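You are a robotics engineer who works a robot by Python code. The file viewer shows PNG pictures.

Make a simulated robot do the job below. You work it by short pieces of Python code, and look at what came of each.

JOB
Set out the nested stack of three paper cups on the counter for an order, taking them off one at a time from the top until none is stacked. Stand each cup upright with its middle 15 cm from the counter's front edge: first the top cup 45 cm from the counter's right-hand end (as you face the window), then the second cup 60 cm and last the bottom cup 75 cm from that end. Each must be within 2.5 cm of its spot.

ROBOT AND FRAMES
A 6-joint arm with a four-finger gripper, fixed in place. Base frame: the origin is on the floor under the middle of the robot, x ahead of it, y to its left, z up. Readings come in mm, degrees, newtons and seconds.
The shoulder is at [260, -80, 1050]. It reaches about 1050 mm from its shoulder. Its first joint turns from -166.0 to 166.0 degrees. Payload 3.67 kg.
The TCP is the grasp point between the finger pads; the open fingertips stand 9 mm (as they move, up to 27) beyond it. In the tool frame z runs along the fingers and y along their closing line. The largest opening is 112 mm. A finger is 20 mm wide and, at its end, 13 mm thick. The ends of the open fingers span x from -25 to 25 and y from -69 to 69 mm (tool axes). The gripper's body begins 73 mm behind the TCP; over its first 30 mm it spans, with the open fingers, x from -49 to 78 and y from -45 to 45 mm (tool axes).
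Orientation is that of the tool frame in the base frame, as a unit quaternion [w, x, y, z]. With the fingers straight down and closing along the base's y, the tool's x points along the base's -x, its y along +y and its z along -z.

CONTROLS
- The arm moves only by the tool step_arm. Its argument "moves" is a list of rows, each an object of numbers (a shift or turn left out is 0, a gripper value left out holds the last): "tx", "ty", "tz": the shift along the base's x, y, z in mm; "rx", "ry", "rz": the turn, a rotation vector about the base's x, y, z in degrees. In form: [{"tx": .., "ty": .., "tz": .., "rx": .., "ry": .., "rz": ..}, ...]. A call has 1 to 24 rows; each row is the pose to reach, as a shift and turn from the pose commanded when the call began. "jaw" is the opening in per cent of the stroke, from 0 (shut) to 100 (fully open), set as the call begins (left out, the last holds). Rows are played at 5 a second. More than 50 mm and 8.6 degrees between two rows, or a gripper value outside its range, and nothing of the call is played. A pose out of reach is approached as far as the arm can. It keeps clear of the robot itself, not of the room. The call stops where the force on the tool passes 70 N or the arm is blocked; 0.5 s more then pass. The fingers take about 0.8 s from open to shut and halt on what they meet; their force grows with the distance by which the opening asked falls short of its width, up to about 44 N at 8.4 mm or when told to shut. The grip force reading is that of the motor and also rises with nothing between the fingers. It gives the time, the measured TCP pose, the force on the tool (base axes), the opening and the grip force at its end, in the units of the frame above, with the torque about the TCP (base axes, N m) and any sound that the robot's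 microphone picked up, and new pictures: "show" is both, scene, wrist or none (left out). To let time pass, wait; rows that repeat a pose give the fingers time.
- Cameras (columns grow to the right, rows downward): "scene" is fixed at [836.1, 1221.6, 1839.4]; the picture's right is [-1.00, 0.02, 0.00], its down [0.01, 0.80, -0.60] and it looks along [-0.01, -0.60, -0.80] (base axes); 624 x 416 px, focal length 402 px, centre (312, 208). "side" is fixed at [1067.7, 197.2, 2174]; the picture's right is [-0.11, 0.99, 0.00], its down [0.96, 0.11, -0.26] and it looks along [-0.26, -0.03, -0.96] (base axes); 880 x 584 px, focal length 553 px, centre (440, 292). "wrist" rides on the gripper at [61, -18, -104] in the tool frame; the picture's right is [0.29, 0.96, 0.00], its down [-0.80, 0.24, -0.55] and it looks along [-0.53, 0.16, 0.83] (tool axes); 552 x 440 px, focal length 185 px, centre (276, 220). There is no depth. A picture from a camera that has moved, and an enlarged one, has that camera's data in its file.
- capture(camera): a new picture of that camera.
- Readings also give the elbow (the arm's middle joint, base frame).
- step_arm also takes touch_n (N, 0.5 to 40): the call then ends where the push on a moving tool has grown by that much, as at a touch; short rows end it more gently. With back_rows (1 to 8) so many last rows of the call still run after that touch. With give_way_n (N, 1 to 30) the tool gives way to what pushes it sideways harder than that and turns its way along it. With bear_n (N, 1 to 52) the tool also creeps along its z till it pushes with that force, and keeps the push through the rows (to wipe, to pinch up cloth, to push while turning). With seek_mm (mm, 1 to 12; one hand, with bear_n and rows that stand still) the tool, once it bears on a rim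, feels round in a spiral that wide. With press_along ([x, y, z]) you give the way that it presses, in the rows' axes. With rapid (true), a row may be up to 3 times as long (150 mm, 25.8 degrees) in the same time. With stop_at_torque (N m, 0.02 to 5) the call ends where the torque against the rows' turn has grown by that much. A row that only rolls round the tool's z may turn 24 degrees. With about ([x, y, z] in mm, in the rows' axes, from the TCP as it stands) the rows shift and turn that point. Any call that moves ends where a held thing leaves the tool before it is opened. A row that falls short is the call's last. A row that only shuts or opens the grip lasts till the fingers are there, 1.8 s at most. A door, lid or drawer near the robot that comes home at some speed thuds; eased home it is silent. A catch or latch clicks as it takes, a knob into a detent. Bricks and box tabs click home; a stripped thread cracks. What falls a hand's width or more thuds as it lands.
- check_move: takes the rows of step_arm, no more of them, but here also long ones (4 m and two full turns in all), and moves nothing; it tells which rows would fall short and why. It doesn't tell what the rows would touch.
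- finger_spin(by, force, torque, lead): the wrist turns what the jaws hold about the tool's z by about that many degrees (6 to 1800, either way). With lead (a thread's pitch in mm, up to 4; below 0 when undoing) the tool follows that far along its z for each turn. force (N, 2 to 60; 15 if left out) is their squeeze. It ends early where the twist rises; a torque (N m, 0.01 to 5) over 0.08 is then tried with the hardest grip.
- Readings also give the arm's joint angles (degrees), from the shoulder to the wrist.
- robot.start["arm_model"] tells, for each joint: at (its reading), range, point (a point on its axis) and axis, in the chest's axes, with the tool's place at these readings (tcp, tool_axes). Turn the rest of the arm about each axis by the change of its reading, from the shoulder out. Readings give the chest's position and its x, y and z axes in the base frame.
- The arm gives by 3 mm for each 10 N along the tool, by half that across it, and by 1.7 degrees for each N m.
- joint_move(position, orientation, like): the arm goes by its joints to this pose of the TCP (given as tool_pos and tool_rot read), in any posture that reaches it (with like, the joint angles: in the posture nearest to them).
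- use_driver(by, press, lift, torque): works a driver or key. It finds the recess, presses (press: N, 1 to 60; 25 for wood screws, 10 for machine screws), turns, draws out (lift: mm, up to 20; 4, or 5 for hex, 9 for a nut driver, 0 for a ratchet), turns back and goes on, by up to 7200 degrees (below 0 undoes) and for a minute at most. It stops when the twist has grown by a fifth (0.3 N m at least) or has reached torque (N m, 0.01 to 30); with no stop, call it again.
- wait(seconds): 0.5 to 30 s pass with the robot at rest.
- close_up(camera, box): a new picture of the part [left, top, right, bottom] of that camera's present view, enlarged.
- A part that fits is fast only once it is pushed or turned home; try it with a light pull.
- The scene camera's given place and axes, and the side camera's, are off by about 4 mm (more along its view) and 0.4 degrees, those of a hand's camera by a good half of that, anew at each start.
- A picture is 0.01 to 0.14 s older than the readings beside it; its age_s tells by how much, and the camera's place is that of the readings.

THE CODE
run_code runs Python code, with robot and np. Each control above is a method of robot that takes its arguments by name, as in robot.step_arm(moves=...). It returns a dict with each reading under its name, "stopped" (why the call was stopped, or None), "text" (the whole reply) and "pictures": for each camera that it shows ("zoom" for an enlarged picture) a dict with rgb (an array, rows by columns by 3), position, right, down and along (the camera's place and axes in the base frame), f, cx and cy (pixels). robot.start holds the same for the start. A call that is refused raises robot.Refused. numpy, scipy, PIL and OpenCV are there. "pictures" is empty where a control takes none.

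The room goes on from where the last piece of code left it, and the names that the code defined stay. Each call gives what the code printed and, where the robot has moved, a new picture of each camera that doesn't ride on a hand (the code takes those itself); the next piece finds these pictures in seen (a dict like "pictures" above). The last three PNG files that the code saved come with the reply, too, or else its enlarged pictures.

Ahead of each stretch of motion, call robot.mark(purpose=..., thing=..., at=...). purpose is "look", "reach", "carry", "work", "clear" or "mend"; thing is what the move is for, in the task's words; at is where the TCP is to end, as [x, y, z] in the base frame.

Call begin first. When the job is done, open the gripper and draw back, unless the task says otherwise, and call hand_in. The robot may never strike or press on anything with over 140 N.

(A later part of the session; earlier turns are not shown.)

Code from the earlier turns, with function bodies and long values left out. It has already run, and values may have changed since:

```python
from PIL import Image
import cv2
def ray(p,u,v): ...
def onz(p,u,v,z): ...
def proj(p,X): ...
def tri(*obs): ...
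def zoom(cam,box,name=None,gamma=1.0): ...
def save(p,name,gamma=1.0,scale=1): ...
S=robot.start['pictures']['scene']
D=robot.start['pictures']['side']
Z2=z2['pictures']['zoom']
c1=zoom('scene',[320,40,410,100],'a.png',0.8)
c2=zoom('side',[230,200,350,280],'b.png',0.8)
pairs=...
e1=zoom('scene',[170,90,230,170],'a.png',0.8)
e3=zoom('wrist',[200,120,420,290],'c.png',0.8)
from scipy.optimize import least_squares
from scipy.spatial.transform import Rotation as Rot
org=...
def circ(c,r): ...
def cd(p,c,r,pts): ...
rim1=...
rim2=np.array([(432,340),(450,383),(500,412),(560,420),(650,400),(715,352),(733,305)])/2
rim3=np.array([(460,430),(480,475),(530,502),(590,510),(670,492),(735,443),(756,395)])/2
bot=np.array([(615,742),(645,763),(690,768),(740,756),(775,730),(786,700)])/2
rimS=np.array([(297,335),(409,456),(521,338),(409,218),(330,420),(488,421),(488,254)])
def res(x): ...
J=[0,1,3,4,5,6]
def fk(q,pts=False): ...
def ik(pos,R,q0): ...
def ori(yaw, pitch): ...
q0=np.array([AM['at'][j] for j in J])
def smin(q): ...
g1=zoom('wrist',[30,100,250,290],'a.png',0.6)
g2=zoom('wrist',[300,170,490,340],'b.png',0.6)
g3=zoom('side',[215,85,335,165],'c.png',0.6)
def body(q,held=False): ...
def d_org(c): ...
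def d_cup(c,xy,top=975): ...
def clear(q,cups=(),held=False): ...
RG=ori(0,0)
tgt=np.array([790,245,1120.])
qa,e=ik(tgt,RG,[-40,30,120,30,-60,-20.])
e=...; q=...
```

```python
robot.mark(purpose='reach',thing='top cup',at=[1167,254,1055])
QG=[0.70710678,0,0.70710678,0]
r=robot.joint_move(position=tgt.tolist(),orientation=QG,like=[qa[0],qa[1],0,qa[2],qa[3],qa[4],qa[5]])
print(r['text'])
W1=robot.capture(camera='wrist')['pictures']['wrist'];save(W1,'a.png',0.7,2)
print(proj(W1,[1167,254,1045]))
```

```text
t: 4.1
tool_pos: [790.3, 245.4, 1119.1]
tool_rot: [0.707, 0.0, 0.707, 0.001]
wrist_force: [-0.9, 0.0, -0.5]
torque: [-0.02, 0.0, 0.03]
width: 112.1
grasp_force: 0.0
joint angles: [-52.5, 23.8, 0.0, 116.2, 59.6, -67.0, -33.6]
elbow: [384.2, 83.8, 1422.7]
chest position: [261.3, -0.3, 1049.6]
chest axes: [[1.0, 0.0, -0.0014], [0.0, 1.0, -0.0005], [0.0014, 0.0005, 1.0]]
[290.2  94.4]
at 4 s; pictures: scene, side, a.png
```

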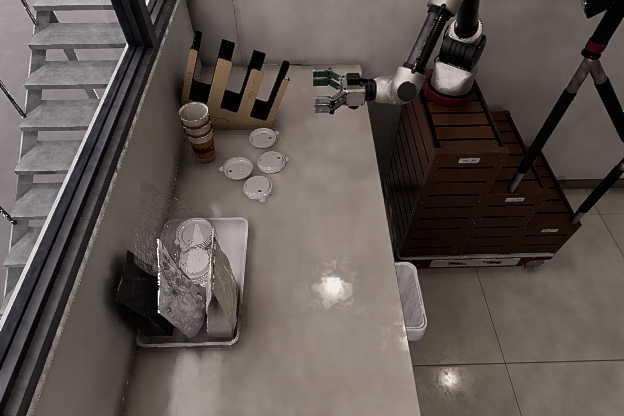

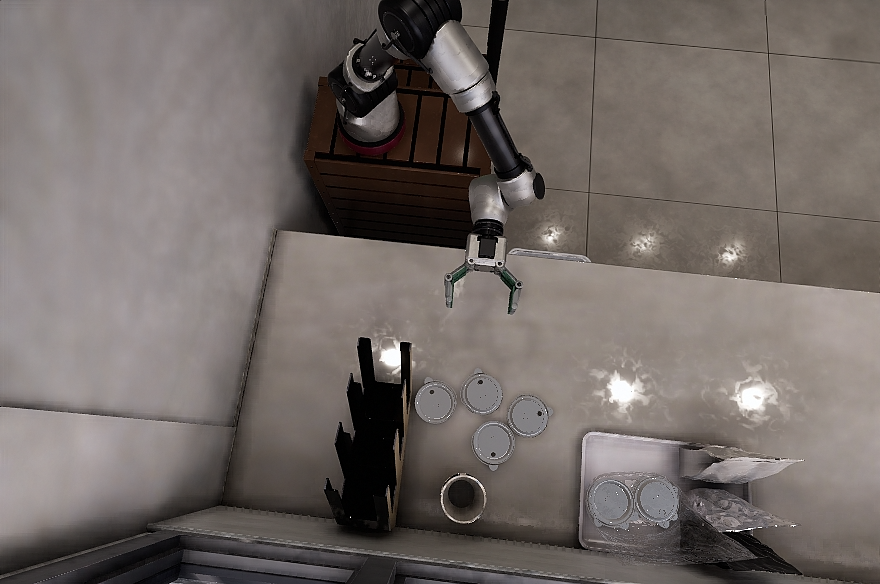

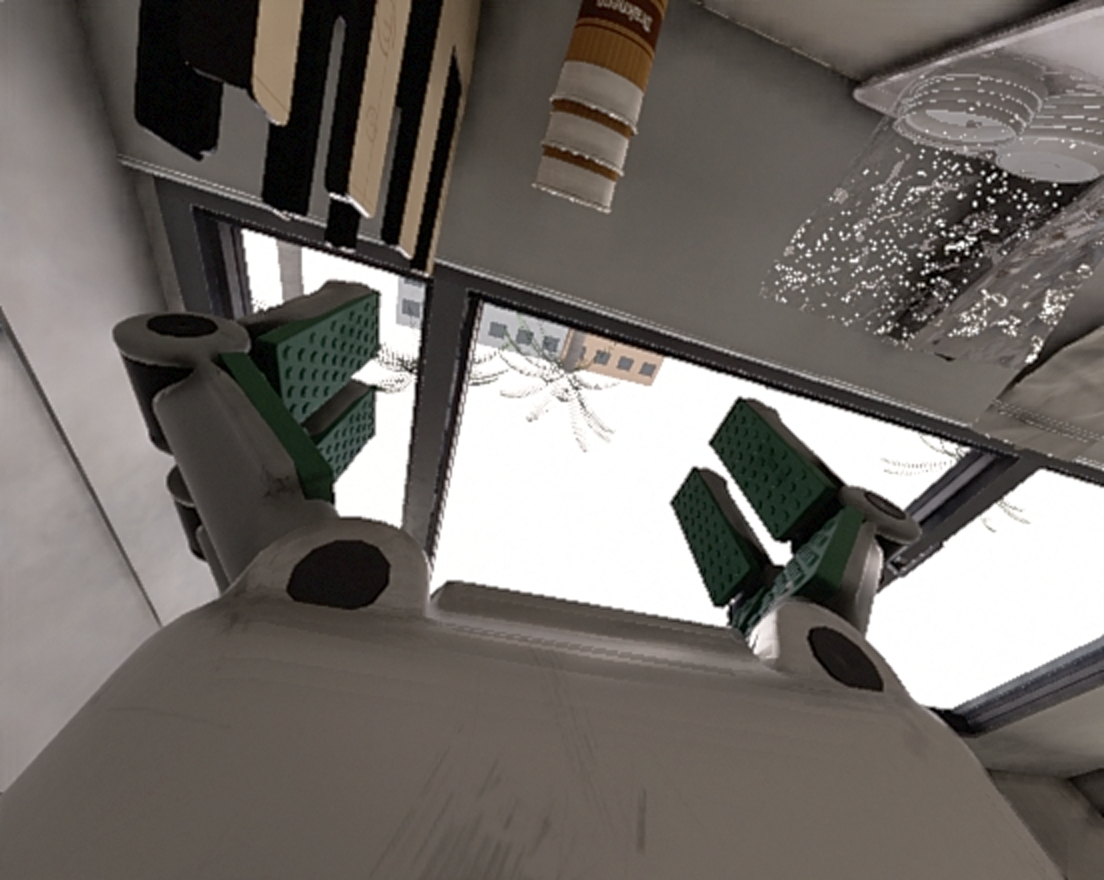

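```python
def Rq(r): 
    q=r['tool_rot'];return Rot.from_quat([q[1],q[2],q[3],q[0]]).as_matrix()
def over(p,name,lines=(),pts=(),gamma=0.7,sc=2):
    im=(255*(p['rgb']/255.)**gamma).astype(np.uint8);im=cv2.resize(im,None,fx=sc,fy=sc,interpolation=cv2.INTER_CUBIC)
    for L in lines:
        cv2.polylines(im,[(proj(p,np.array(L))*sc*16).astype(np.int32)],False,(0,255,255),1,cv2.LINE_AA,4)
    for X in pts:
        u=proj(p,X)*sc;cv2.circle(im,(int(round(u[0])),int(round(u[1]))),3,(255,0,0),-1)
    Image.fromarray(im).save(name)
def tips(r,z=9):
    P=np.array(r['tool_pos']);R=Rq(r);h=r['width']/2
    return [P+R@[x,s*h,z] for s in(-1,1) for x in(-25,-5,5,25)]
r1=r
h1=zoom('scene',[295,55,395,125]);over(h1,'a.png',pts=tips(r))
h2=zoom('side',[425,235,545,325]);over(h2,'b.png',pts=tips(r),sc=1.5)
h3=zoom('wrist',[240,10,360,120]);over(h3,'c.png',lines=[circ((1166.5,254.2,z),44.2) for z in (1045.3,1010,974.7)])
print(proj(h1,np.array(tips(r)))*2,proj(h2,np.array(tips(r)))*1.5)
```

```text
[[310.  164.7]
 [309.  235. ]
 [308.5 269.5]
 [307.5 337.1]
 [323.6 449.3]
 [322.3 519.9]
 [321.7 554.4]
 [320.4 622. ]] [[336.3 617.9]
 [334.4 642.9]
 [333.5 655.1]
 [331.7 678.8]
 [901.8 679.4]
 [889.8 703.3]
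 [883.9 715. ]
 [872.5 737.7]]
at 4 s; pictures: a.png, b.png, c.png
```

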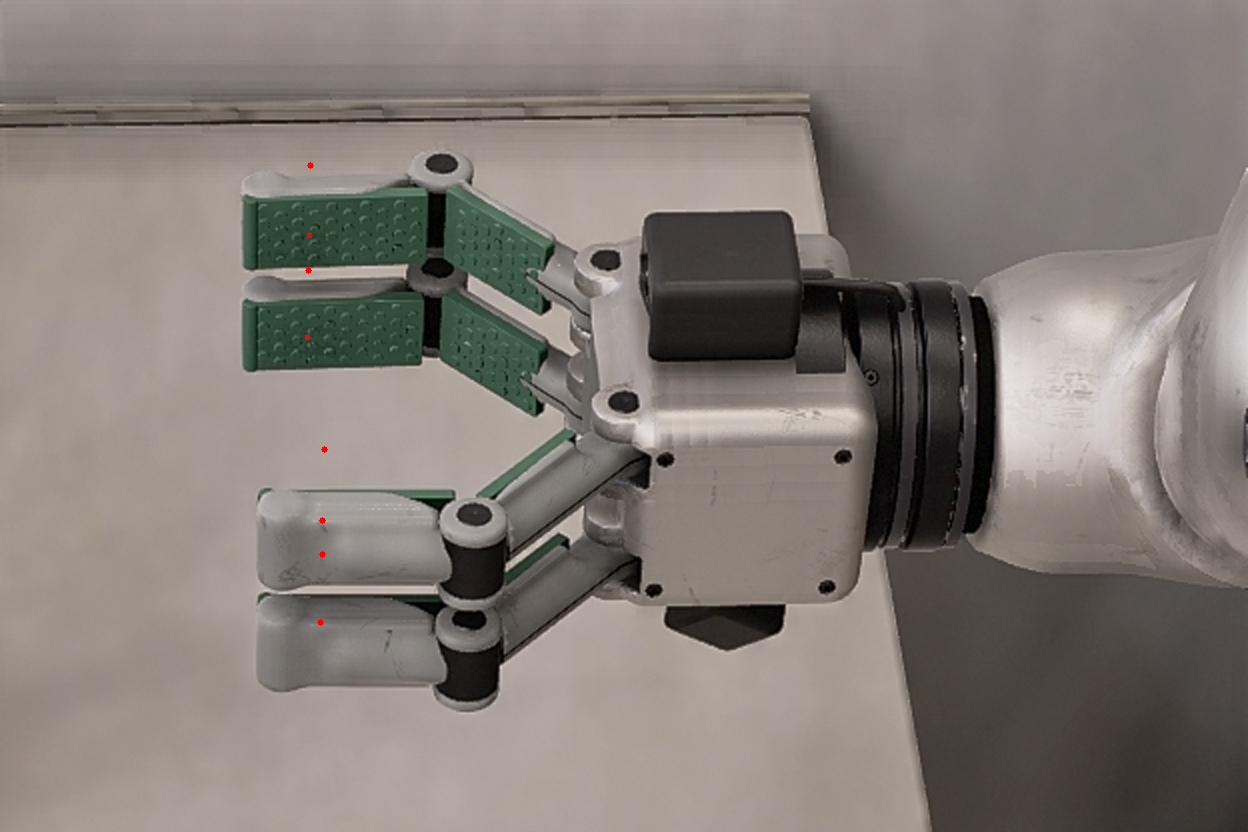

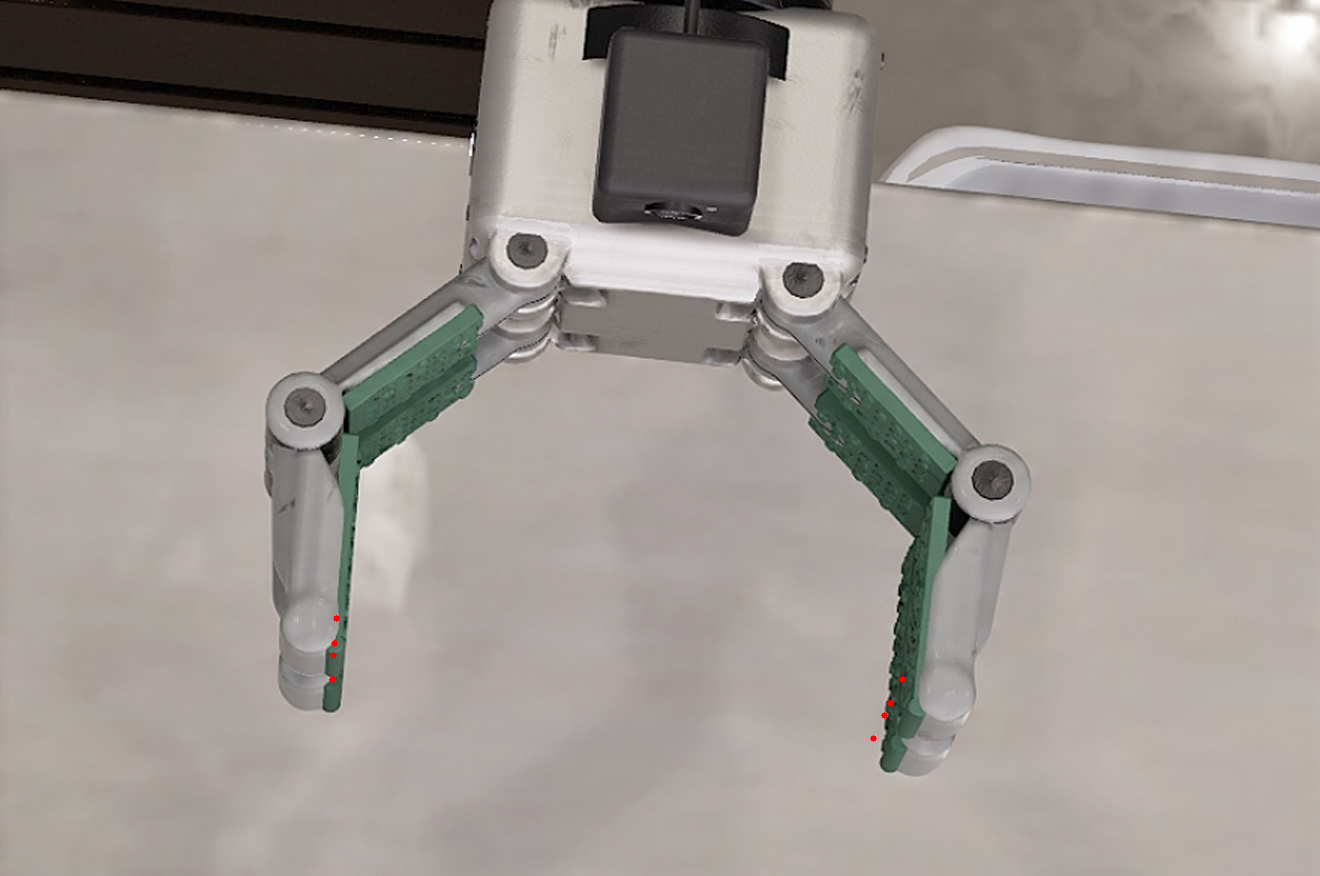

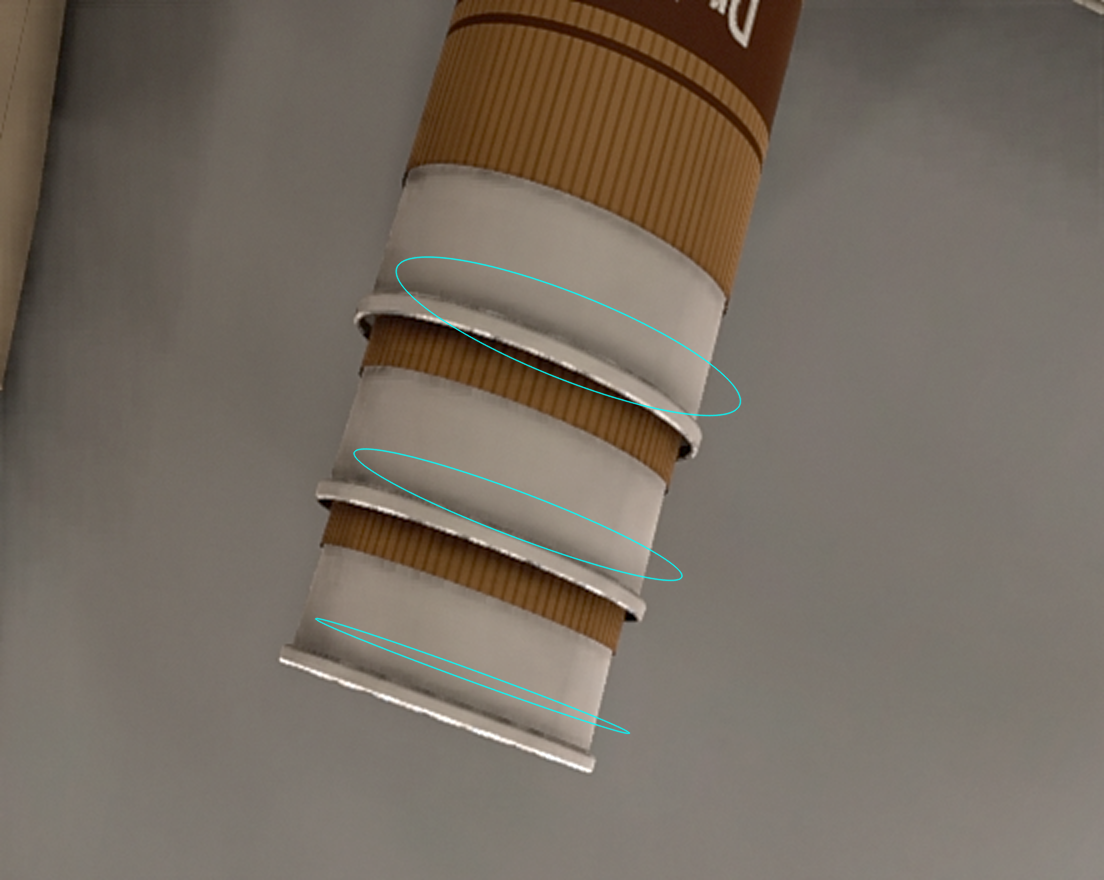

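```python
def corr(p,c,r=None):
    dR=Rot.from_rotvec(np.radians(c[3:])).as_matrix();dt=np.array(c[:3])
    if r is not None:
        R=Rq(r);dR=R@dR@R.T;dt=R@dt
    o=dict(p);o['position']=p['position']+dt
    for k in('right','down','along'): o[k]=dR@p[k]
    return o
r0=robot.start
def T(r,v): return np.array(r['tool_pos'])+Rq(r)@np.array(v,float)
def sd(p,c,rad,pts):
    q=proj(p,circ(c,rad));a=q[:-1];d=q[1:]-a;o=[]
    for u in pts:
        t=np.clip(((u-a)*d).sum(1)/(d*d).sum(1),0,1);e=u-(a+t[:,None]*d);i=np.argmin((e*e).sum(1))
        o.append(np.linalg.norm(e[i])*np.sign(e[i]@(a[i]-q.mean(0))))
    return np.array(o)
def ends(p,c,rad):
    v=np.array(c[:2])-p['position'][:2];L=np.linalg.norm(v);v/=L;n=np.array([-v[1],v[0]]);s=rad/L
    return proj(p,np.array([np.r_[np.array(c[:2])+rad*(-s*v+k*np.sqrt(1-s*s)*n),c[2]] for k in(-1,1)]))
wr_ends=[(h3,r1,0,np.array([(279,660),(592,773)])/2),(h3,r1,1,np.array([(316,497),(643,617)])/2),(h3,r1,2,np.array([(354,321),(699,452)])/2)]
def ba(x,show=False):
    cs,cd_,cw=x[0:6],x[6:12],x[12:18];k=x[18:21];b=x[21:24];cx,cy,z,rad,s,rb=x[24:30];X0,Y0,Z0,ang=x[30:34];zt=x[34]
    o=[]
    def ob(p,X,uv,sig=0.7):
        dist=(np.array(X)-p['position'])@p['along'];o.append((proj(p,X)-uv)*dist/p['f']/sig)
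    H1=corr(h1,cs);H2=corr(h2,cd_);G3=corr(g3,cd_);G1=corr(g1,cw,r0);G2=corr(g2,cw,r0);WW=corr(W1,cw,r1)
    A=np.array
    for v,uv in(((-25,-56,zt),(243,198)),((-5,-56,zt),(243,270)),((5,-56,zt),(243,303)),((25,-56,zt),(243,372)),((-25,56,zt),(258,489)),((5,56,zt),(257,594)),((-k[0],-k[1],k[2]),(441,163)),((-k[0],k[1],k[2]),(475,514)),((-b[0],-b[1],b[2]),(606,260)),((-b[0],b[1],b[2]),(623,402))): ob(H1,T(r1,v),A(uv)/2)
    for v,uv in(((25,-56,zt),(340,713)),((25,56,zt),(881,771)),((-k[0],-k[1],k[2]),(303,406)),((-k[0],k[1],k[2]),(992,480)),((-b[0],-b[1],b[2]),(526,250)),((-b[0],b[1],b[2]),(803,280))): ob(H2,T(r1,v),A(uv)/1.5)
    for v,uv in(((-k[0],-k[1],k[2]),(137,384)),((-k[0],k[1],k[2]),(637,434)),((-b[0],b[1],b[2]),(448,344))): ob(G3,T(r0,v),A(uv))
    for v,uv in(((25,-56,zt),(392,104)),((5,-56,zt),(391,182)),((-5,-56,zt),(387,213)),((-25,-56,zt),(386,273)),((k[0],-k[1],k[2]),(162,144))): ob(G1,T(r0,v),A(uv))
    for v,uv in(((25,56,zt),(207,73)),((5,56,zt),(169,134)),((-5,56,zt),(148,164)),((-25,56,zt),(119,212)),((k[0],k[1],k[2]),(396,214))): ob(G2,T(r0,v),A(uv))
    for v,uv in(((b[0],-b[1],b[2]),(338,574)),((b[0],b[1],b[2]),(846,658))): ob(WW,T(r1,v),A(uv)/2)
    for (pa,ua,va),(pb,ub,vb) in pairs[1:]+org[1:7]:
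        oa,da=ray(corr(pa,cs),ua,va);o2,db=ray(corr(pb,cd_),ub,vb);n=np.cross(da,db);o.append([(oa-o2)@n/np.linalg.norm(n)/1.2])
    C=A([X0,Y0,Z0]);ob(corr(c1,cs),C,A((281,172)),1.2);ob(corr(c2,cd_),C,A((348,216)),1.2);ob(corr(e3,cw,r0),C,A((85,121)),1.5)
    nx=A([np.cos(np.radians(ang)),np.sin(np.radians(ang)),0])
    for p,pts in((corr(D,cd_),[(700,274),(879,293)]),(H2,[(0,89/1.5),(1319/1.5,230/1.5)]),(corr(S,cs),[(385,215),(420,415)]),(corr(e3,cw,r0),[(300,182),(551,254)])):
        o.append([(onz(p,u,v,Z0)-C)@nx/2 for u,v in pts])
    E=corr(e1,cs)
    o+= [sd(E,(cx,cy,z-1.5),rad,rim1)*.5,sd(E,(cx,cy,z-s-1.5),rad,rim2)*.5,sd(E,(cx,cy,z-2*s-1.5),rad,rim3)*.5,sd(E,(cx,cy,Z0),rb,bot)*.3,sd(corr(Z2,cd_),(cx,cy,z-1),rad,rimS)*.5]
    for p,rr,i,uv in wr_ends:
        P=corr(p,cw,rr);c=A((cx,cy,z-i*s));o.append(((ends(P,c,rad)-uv)*((c-P['position'])@P['along'])/P['f']/0.8).ravel())
    o+=[cs[:3]/4,cs[3:]/.4,cd_[:3]/4,cd_[3:]/.4,cw[:3]/2.4,cw[3:]/.25,[(zt-9)/.5]]
    if show:
        for a in o: print(np.array(a),end=' ')
    return np.concatenate(o)
x0=np.r_[np.zeros(18),26,66,-33,27,26,-70,1162,250,1053,44.2,35.3,31,588,-275,858,0,9]
sol=least_squares(ba,x0);x=sol.x;ba(x,True)
cov=np.linalg.inv(sol.jac.T@sol.jac)
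with np.printoptions(precision=2):
    print();print(x[:6],x[6:12],x[12:18],x[18:24]);print('cup',x[24:30],np.sqrt(np.diag(cov))[24:30]);print('counter',x[30:35],np.sqrt(np.diag(cov))[30:35])
```

```text
[0.5 1. ] [0.3 0.3] [0.2 0.7] [0.1 0.1] [ 0.2 -1. ] [ 0.2 -1.2] [-0.   0.2] [-0.5  0.1] [-0.2 -0.1] [ 0.1 -0. ] [-0.1 -0. ] [-0.4 -0.1] [0.7 0.6] [0.2 0. ] [0.2 0.2] [ 0.2 -0.1] [-0.1  0.1] [-0.3 -0. ] [-0.3 -0.1] [0.6 0.4] [-0.2 -0. ] [0.8 0.9] [0.2 0.2] [-0.2  0.2] [-0.2 -0.8] [-1.  -0.1] [ 0.3 -0.9] [-0.9 -0.2] [0.8 0.2] [-0.3 -0.3] [-0.1  0.3] [-0.4] [0.3] [-0.1] [-0.7] [0.5] [-1.] [0.7] [-1.2] [0.1] [-0.2  0.1] [ 0. -0.] [-0.  -0.2] [-0.2 -0. ] [-0.2  0. ] [ 1.3 -0.4] [-0.2 -0.2] [ 0.1  1.   0.5  0.3  0.5 -0.1  0.6  0.3 -0.2  0.  -0.4] [-0.2  0.2  0.3  0.3  0.1  0.1  0. ] [ 0.1  0.6  0.4  0.6  0.3 -0.3  0.1] [-0.3 -0.1 -0.1  0.1  0.4  0.1] [-0.  -0.1  0.1  0.  -0.2 -0.4 -0. ] [-0.1 -0.   0.5  0.1] [-0.4  0.   0.3  1.1] [ 0.2 -1.2  0.1  0. ] [-0.8 -1.2  0.7] [-0.4  0.7 -1.4] [-0.3  0.1  0.4] [-0.4  0.7 -0.3] [-0.3  0.8  1.8] [-0.6  1.   0.1] [-0.1] 
[-3.33 -4.74  2.86 -0.15  0.27 -0.54] [-1.35  0.43  1.61 -0.17  0.27 -0.11] [-0.72  1.91  4.21 -0.15  0.24  0.02] [ 26.12  68.93 -40.2   26.32  28.02 -78.  ]
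cup [1159.4   250.55 1055.58   43.83   34.65   29.5 ] [0.81 0.6  0.91 0.19 0.27 1.42]
counter [ 584.69 -277.91  857.78   -0.04    8.95] [1.01 1.21 1.72 0.09 0.45]
at 4 s; pictures: none, as the robot has not moved
```

```python
CS,CD,CW=x[0:6].copy(),x[6:12].copy(),x[12:18].copy()
CUP=x[24:26].copy();RIM=x[26];RAD=x[27];SP=x[28];X0,Y0,Z0=x[30:33];HC=RIM-2*SP-Z0
def path(way,rad=40,vmax=45,acc=14):
    way=[np.array(a,float) for a in way];P=[way[0]]
    rads=rad if np.iterable(rad) else [rad]*(len(way)-2)
    for a,b,c,rd in zip(way,way[1:],way[2:],rads):
        la,lc=np.linalg.norm(a-b),np.linalg.norm(c-b)
        p=b+(a-b)/la*min(rd,np.linalg.norm(P[-1]-b));q=b+(c-b)/lc*min(rd,lc*(1 if c is way[-1] else .5))
        P+=[(1-t)**2*p+2*t*(1-t)*b+t*t*q for t in np.linspace(0,1,20)]
    P=np.array(P+[way[-1]]);s=np.r_[0,np.cumsum(np.linalg.norm(np.diff(P,axis=0),axis=1))]
    for n in range(1,40):
        v=np.minimum(vmax,acc*(np.minimum(np.arange(n),np.arange(n)[::-1])+.5))
        if v.sum()>=s[-1]: break
    u=np.cumsum(v)/v.sum()*s[-1]
    return np.stack([np.interp(u,s,P[:,i]) for i in range(3)],1)
def rows(P,base): return [dict(zip(('tx','ty','tz'),map(float,p-base))) for p in P]
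def qnow(r): return np.array([r['joint angles'][j] for j in J])
def audit(P,r,cups=(),held=False):
    q=qnow(r);o=[]
    for p in P:
        q,e=ik(p,RG,q);o.append(clear(q,cups,held)+[-round(e)])
    return np.array(o).min(0)
cmd=tgt.copy()
goal=np.r_[CUP,RIM+9]
P=path([cmd,goal-[150,0,0],goal],70)
print(len(P),audit(P,r));print(robot.check_move(moves=rows(P,cmd))['text'])
robot.mark(purpose='reach',thing='top cup',at=goal.tolist())
r=robot.step_arm(moves=rows(P,cmd));cmd=goal.copy();print(r['text'])
Wc=corr(robot.capture(camera='wrist')['pictures']['wrist'],CW,r);over(Wc,'a.png',[circ((*CUP,RIM-i*SP),RAD) for i in range(3)],tips(r))
zoom('scene',[160,75,290,165],'b.png',0.7);zoom('side',[390,430,540,540],'c.png',0.7)
```

```text
12 [ 44 415   0]
every row is in reach
t: 6.9
tool_pos: [1159.9, 249.5, 1064.4]
tool_rot: [0.706, 0.001, 0.708, -0.001]
wrist_force: [-0.2, -1.0, -0.7]
torque: [-0.01, 0.0, 0.03]
width: 112.1
grasp_force: 0.1
joint angles: [-29.3, 61.7, 0.0, 48.8, 58.2, -35.3, -52.7]
elbow: [601.8, 113.9, 1216.2]
joints allow a turn about the tool's z of: [220.0, -120.0]
chest position: [262.4, -0.4, 1047.7]
chest axes: [[1.0, 0.0, -0.0019], [0.0, 1.0, -0.0006], [0.0019, 0.0006, 1.0]]
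at 7 s; pictures: scene, side, a.png, b.png, c.png
```

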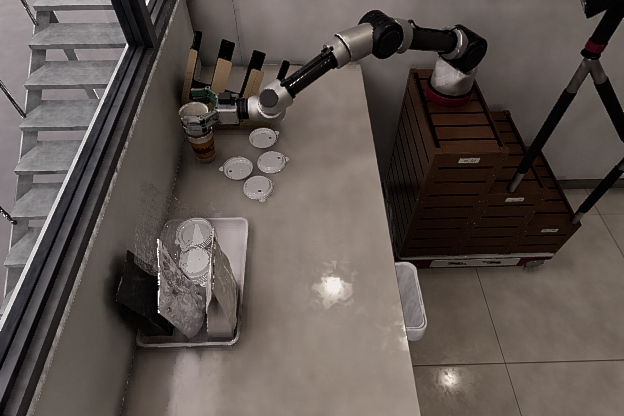

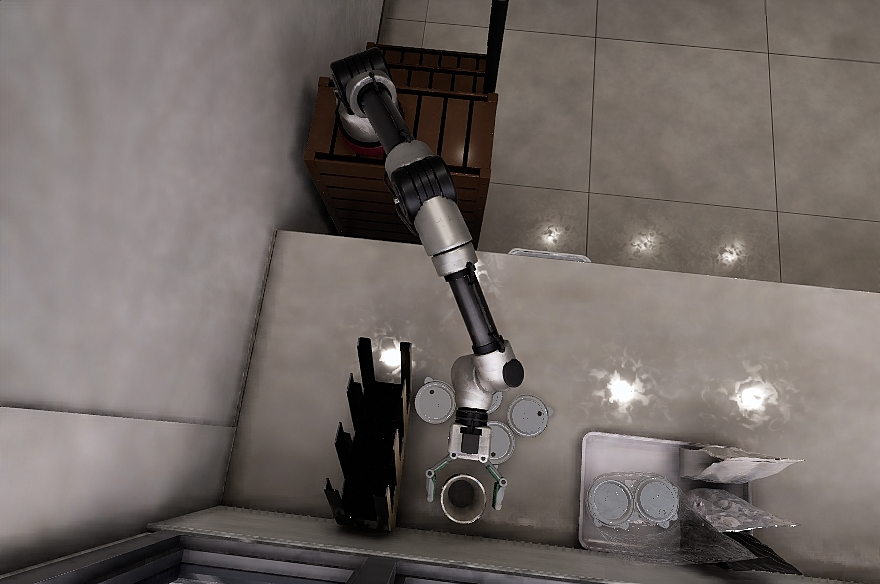

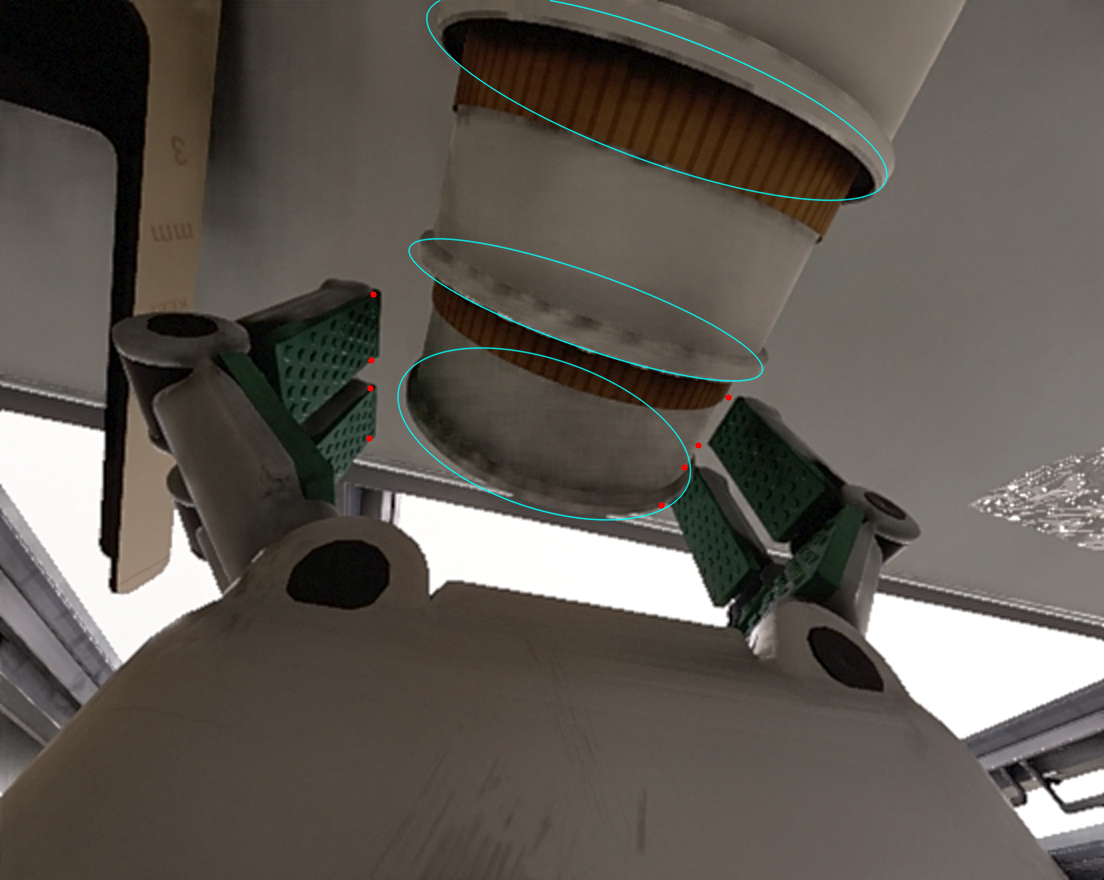

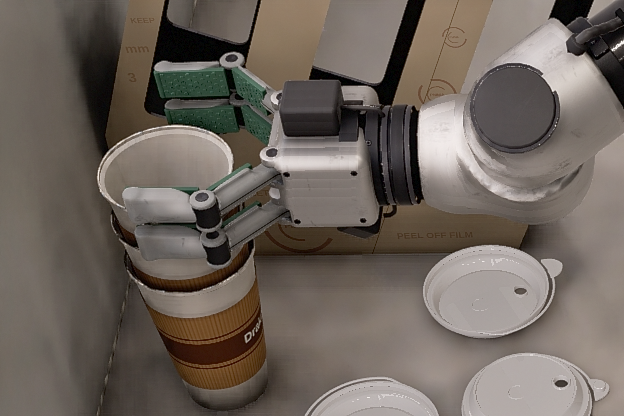

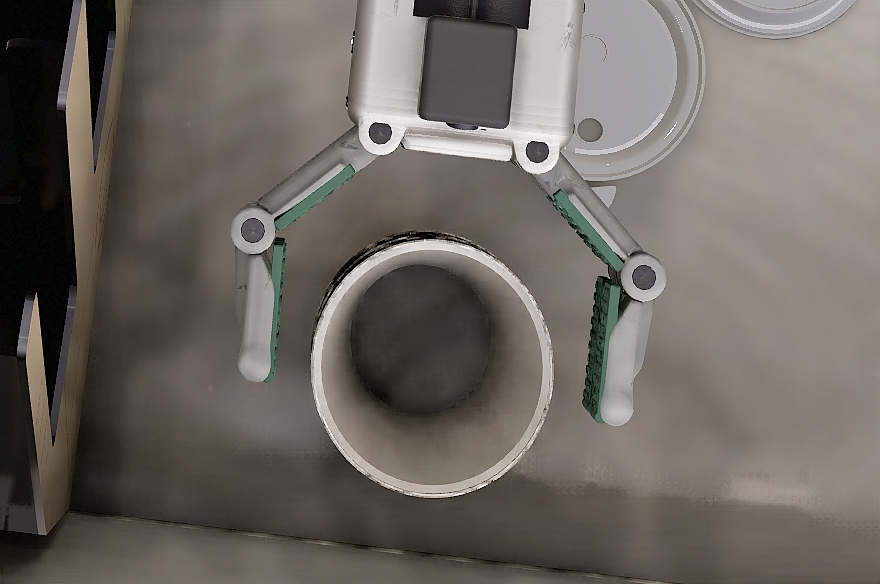

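```python
r=robot.step_arm(moves=[{}],jaw=76);print(r['text'])
Wc=corr(robot.capture(camera='wrist')['pictures']['wrist'],CW,r);over(Wc,'a.png',[circ((*CUP,RIM-i*SP),RAD) for i in range(3)])
zoom('scene',[160,75,290,165],'b.png',0.7);zoom('side',[390,430,540,540],'c.png',0.7)
```

```text
t: 7.7
tool_pos: [1160.1, 249.3, 1064.4]
tool_rot: [0.707, 0.0, 0.707, 0.0]
wrist_force: [0.7, -0.3, -0.6]
mean force: [-0.11, 0.1, -0.52]
torque: [-0.01, 0.02, 0.01]
width: 84.7
grasp_force: 0.1
joint angles: [-29.3, 61.6, 0.0, 48.8, 58.1, -35.2, -52.7]
elbow: [601.8, 113.9, 1216.2]
joints allow a turn about the tool's z of: [220.0, -120.0]
chest position: [262.4, -0.4, 1047.7]
chest axes: [[1.0, 0.0, -0.0019], [0.0, 1.0, -0.0007], [0.0019, 0.0007, 1.0]]
at 8 s; pictures: scene, side, a.png, b.png, c.png
```

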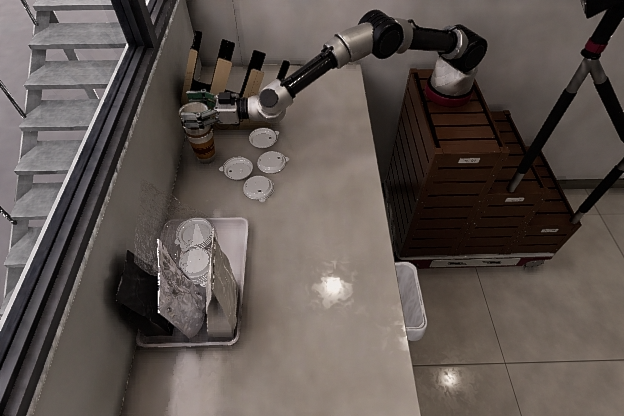

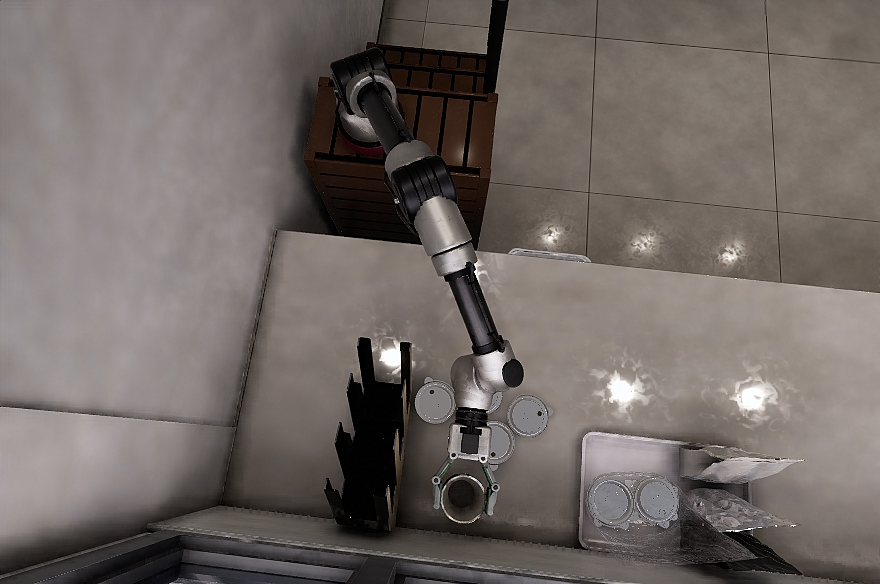

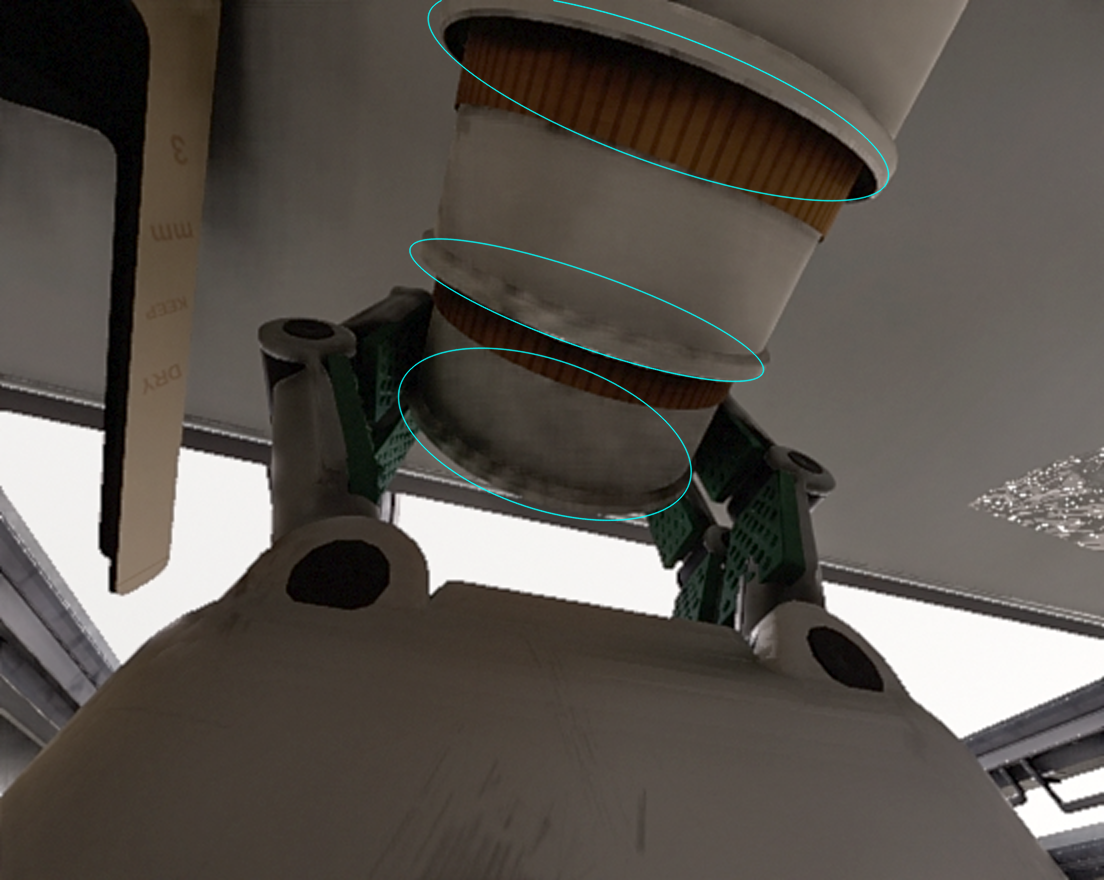

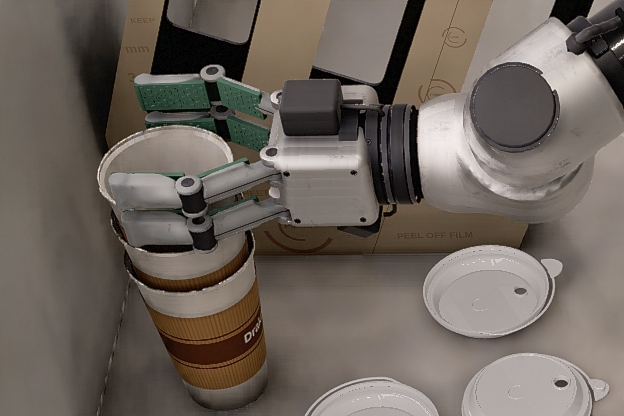

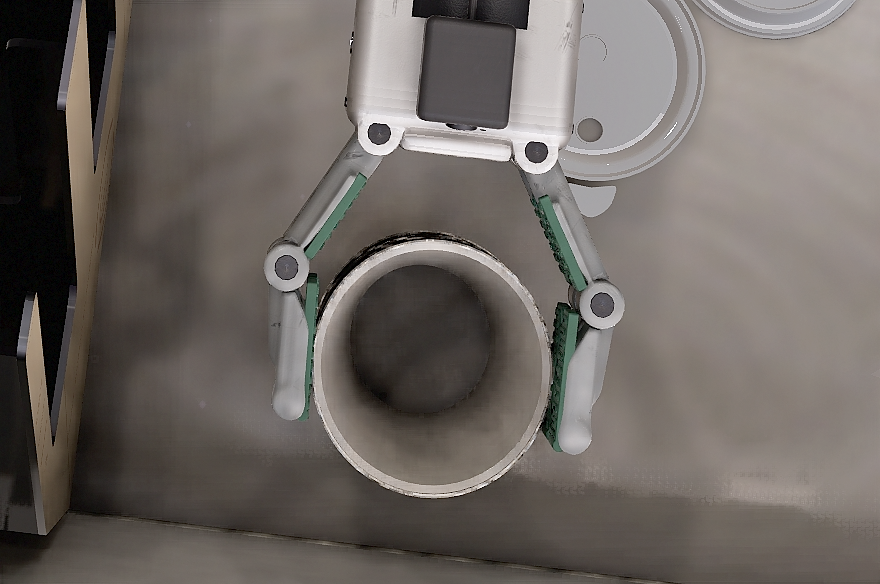

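```python
r=robot.step_arm(moves=[{}],jaw=73);print(r['text'])
zoom('side',[390,430,540,540],'c.png',0.7);
```

```text
t: 8.4
tool_pos: [1160.2, 249.1, 1064.3]
tool_rot: [0.706, 0.0, 0.708, 0.0]
wrist_force: [-0.5, -0.2, -0.6]
mean force: [-0.2, 0.5, 0.1]
torque: [0.02, 0.02, 0.03]
width: 84.5
grasp_force: 8.7
joint angles: [-29.3, 61.6, 0.0, 48.8, 58.3, -35.1, -52.9]
elbow: [601.8, 113.9, 1216.2]
joints allow a turn about the tool's z of: [220.0, -120.0]
chest position: [262.4, -0.4, 1047.7]
chest axes: [[1.0, 0.0, -0.0019], [0.0, 1.0, -0.0007], [0.0019, 0.0007, 1.0]]
at 8 s; pictures: scene, side, c.png
```

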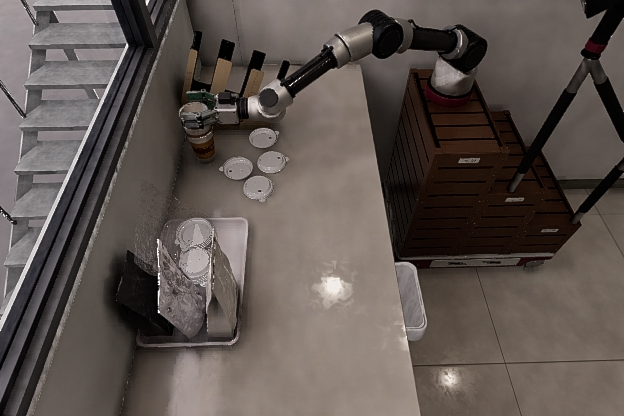

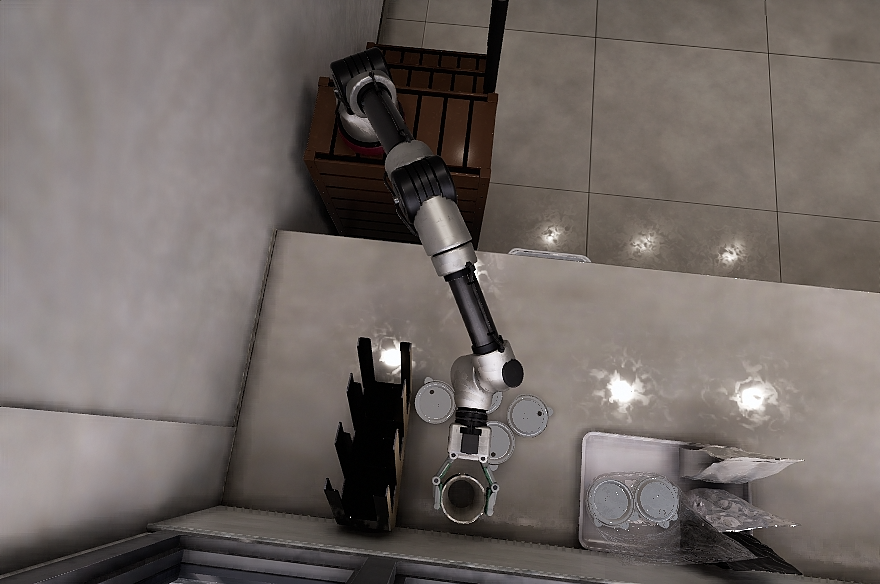

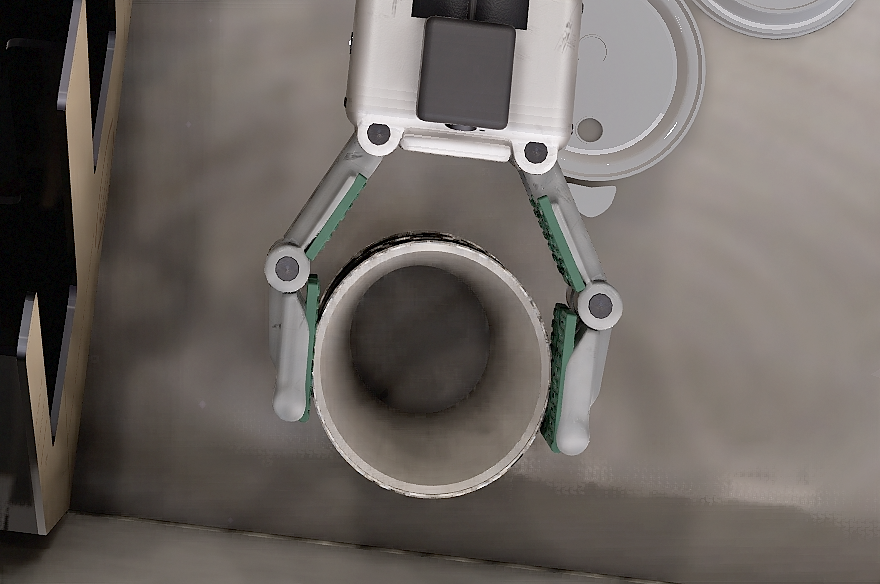

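```python
SPOT=[np.array([X0+150,Y0+d]) for d in (450,600,750)]
ZP=Z0+HC+9
print(SPOT,ZP)
robot.mark(purpose='carry',thing='top cup',at=[*SPOT[0],ZP])
goal=cmd+[0,0,45];P=path([cmd,goal],acc=10)
r=robot.step_arm(moves=rows(P,cmd));cmd=goal;print(r['text'])
p=corr(zoom('scene',[150,65,290,170]),CS);over(p,'a.png',[circ((*CUP,z),RAD) for z in (RIM+45,RIM-SP,RIM-2*SP)])
```

```text
[array([734.7, 172.1]), array([734.7, 322.1]), array([734.7, 472.1])] 995.2787260958227
t: 10.0
tool_pos: [1160.1, 250.0, 1109.9]
tool_rot: [0.706, 0.0, 0.708, 0.0]
wrist_force: [-0.1, 0.0, 0.6]
torque: [0.01, -0.01, 0.0]
width: 83.2
grasp_force: 4.0
joint angles: [-28.9, 58.5, 0.0, 47.4, 63.7, -32.6, -59.5]
elbow: [595.3, 104.0, 1240.3]
joints allow a turn about the tool's z of: [230.0, -110.0]
chest position: [262.4, -0.4, 1047.7]
chest axes: [[1.0, 0.0, -0.0019], [0.0, 1.0, -0.0007], [0.0019, 0.0007, 1.0]]
at 10 s; pictures: scene, side, a.png
```

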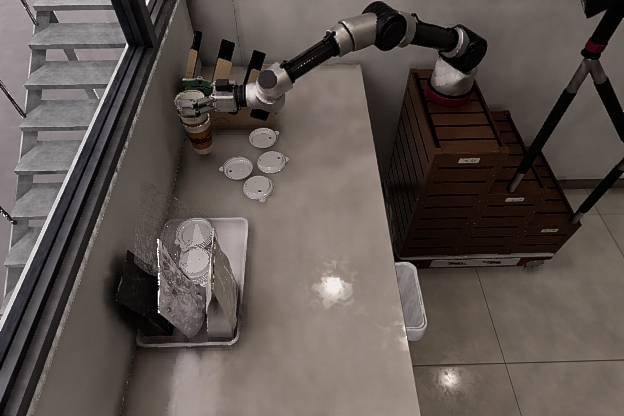

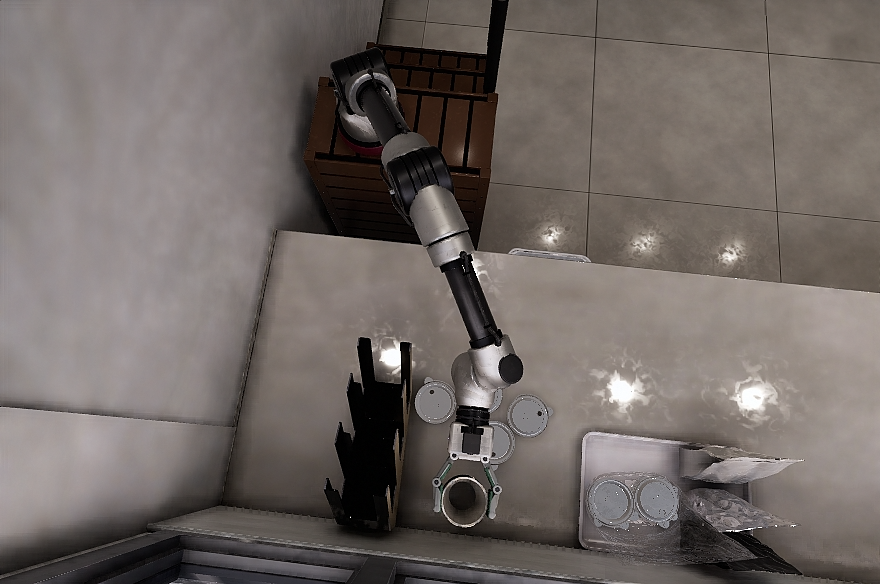

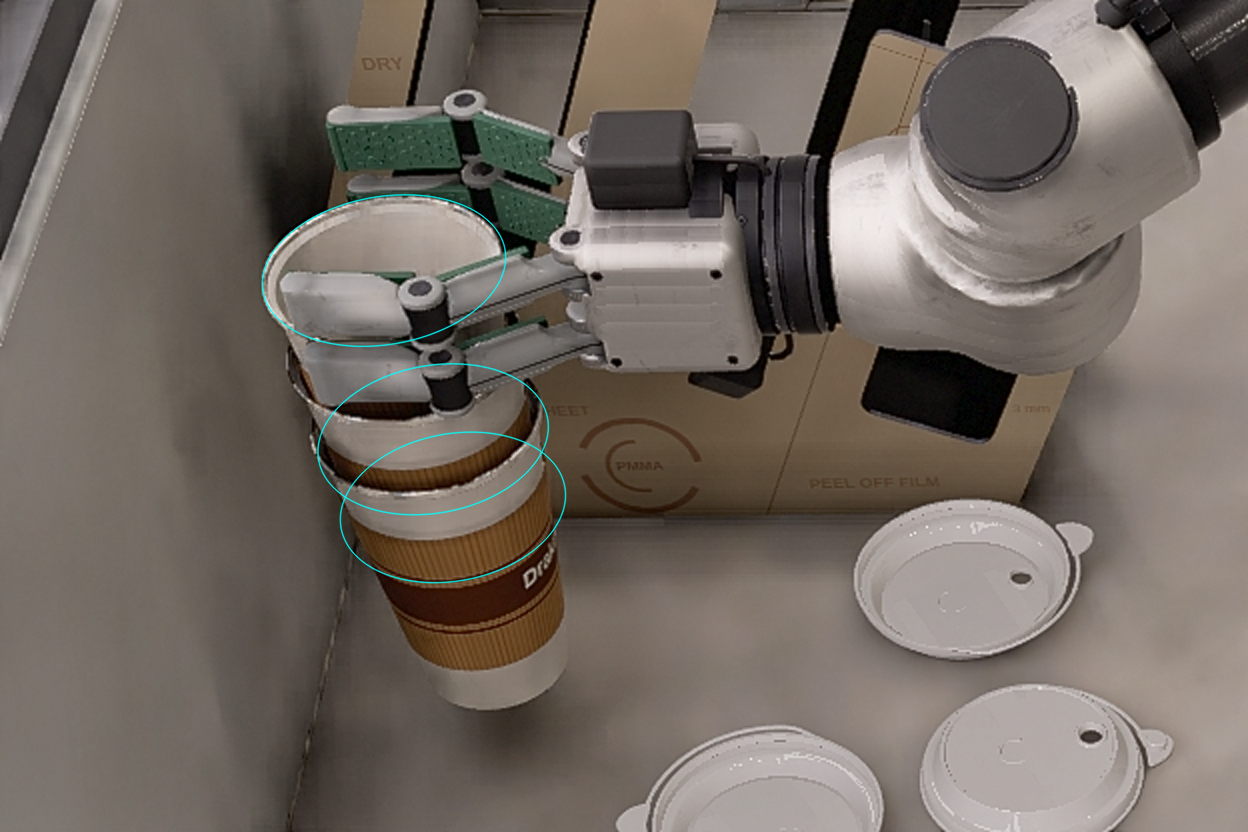

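```python
Wc=corr(robot.capture(camera='wrist')['pictures']['wrist'],CW,r);over(Wc,'a.png',[circ((*CUP,RIM+45-i*SP),RAD) for i in range(3)])
p=corr(zoom('scene',[160,80,250,160]),CS);over(p,'b.png',[circ((*CUP,z),RAD) for z in (RIM+45,RIM+45-SP,RIM+45-2*SP)])
p=corr(zoom('side',[410,450,520,540]),CD);over(p,'c.png',[circ((*CUP,RIM+45),RAD)],sc=1.5)
```

```text
at 10 s; pictures: a.png, b.png, c.png
```

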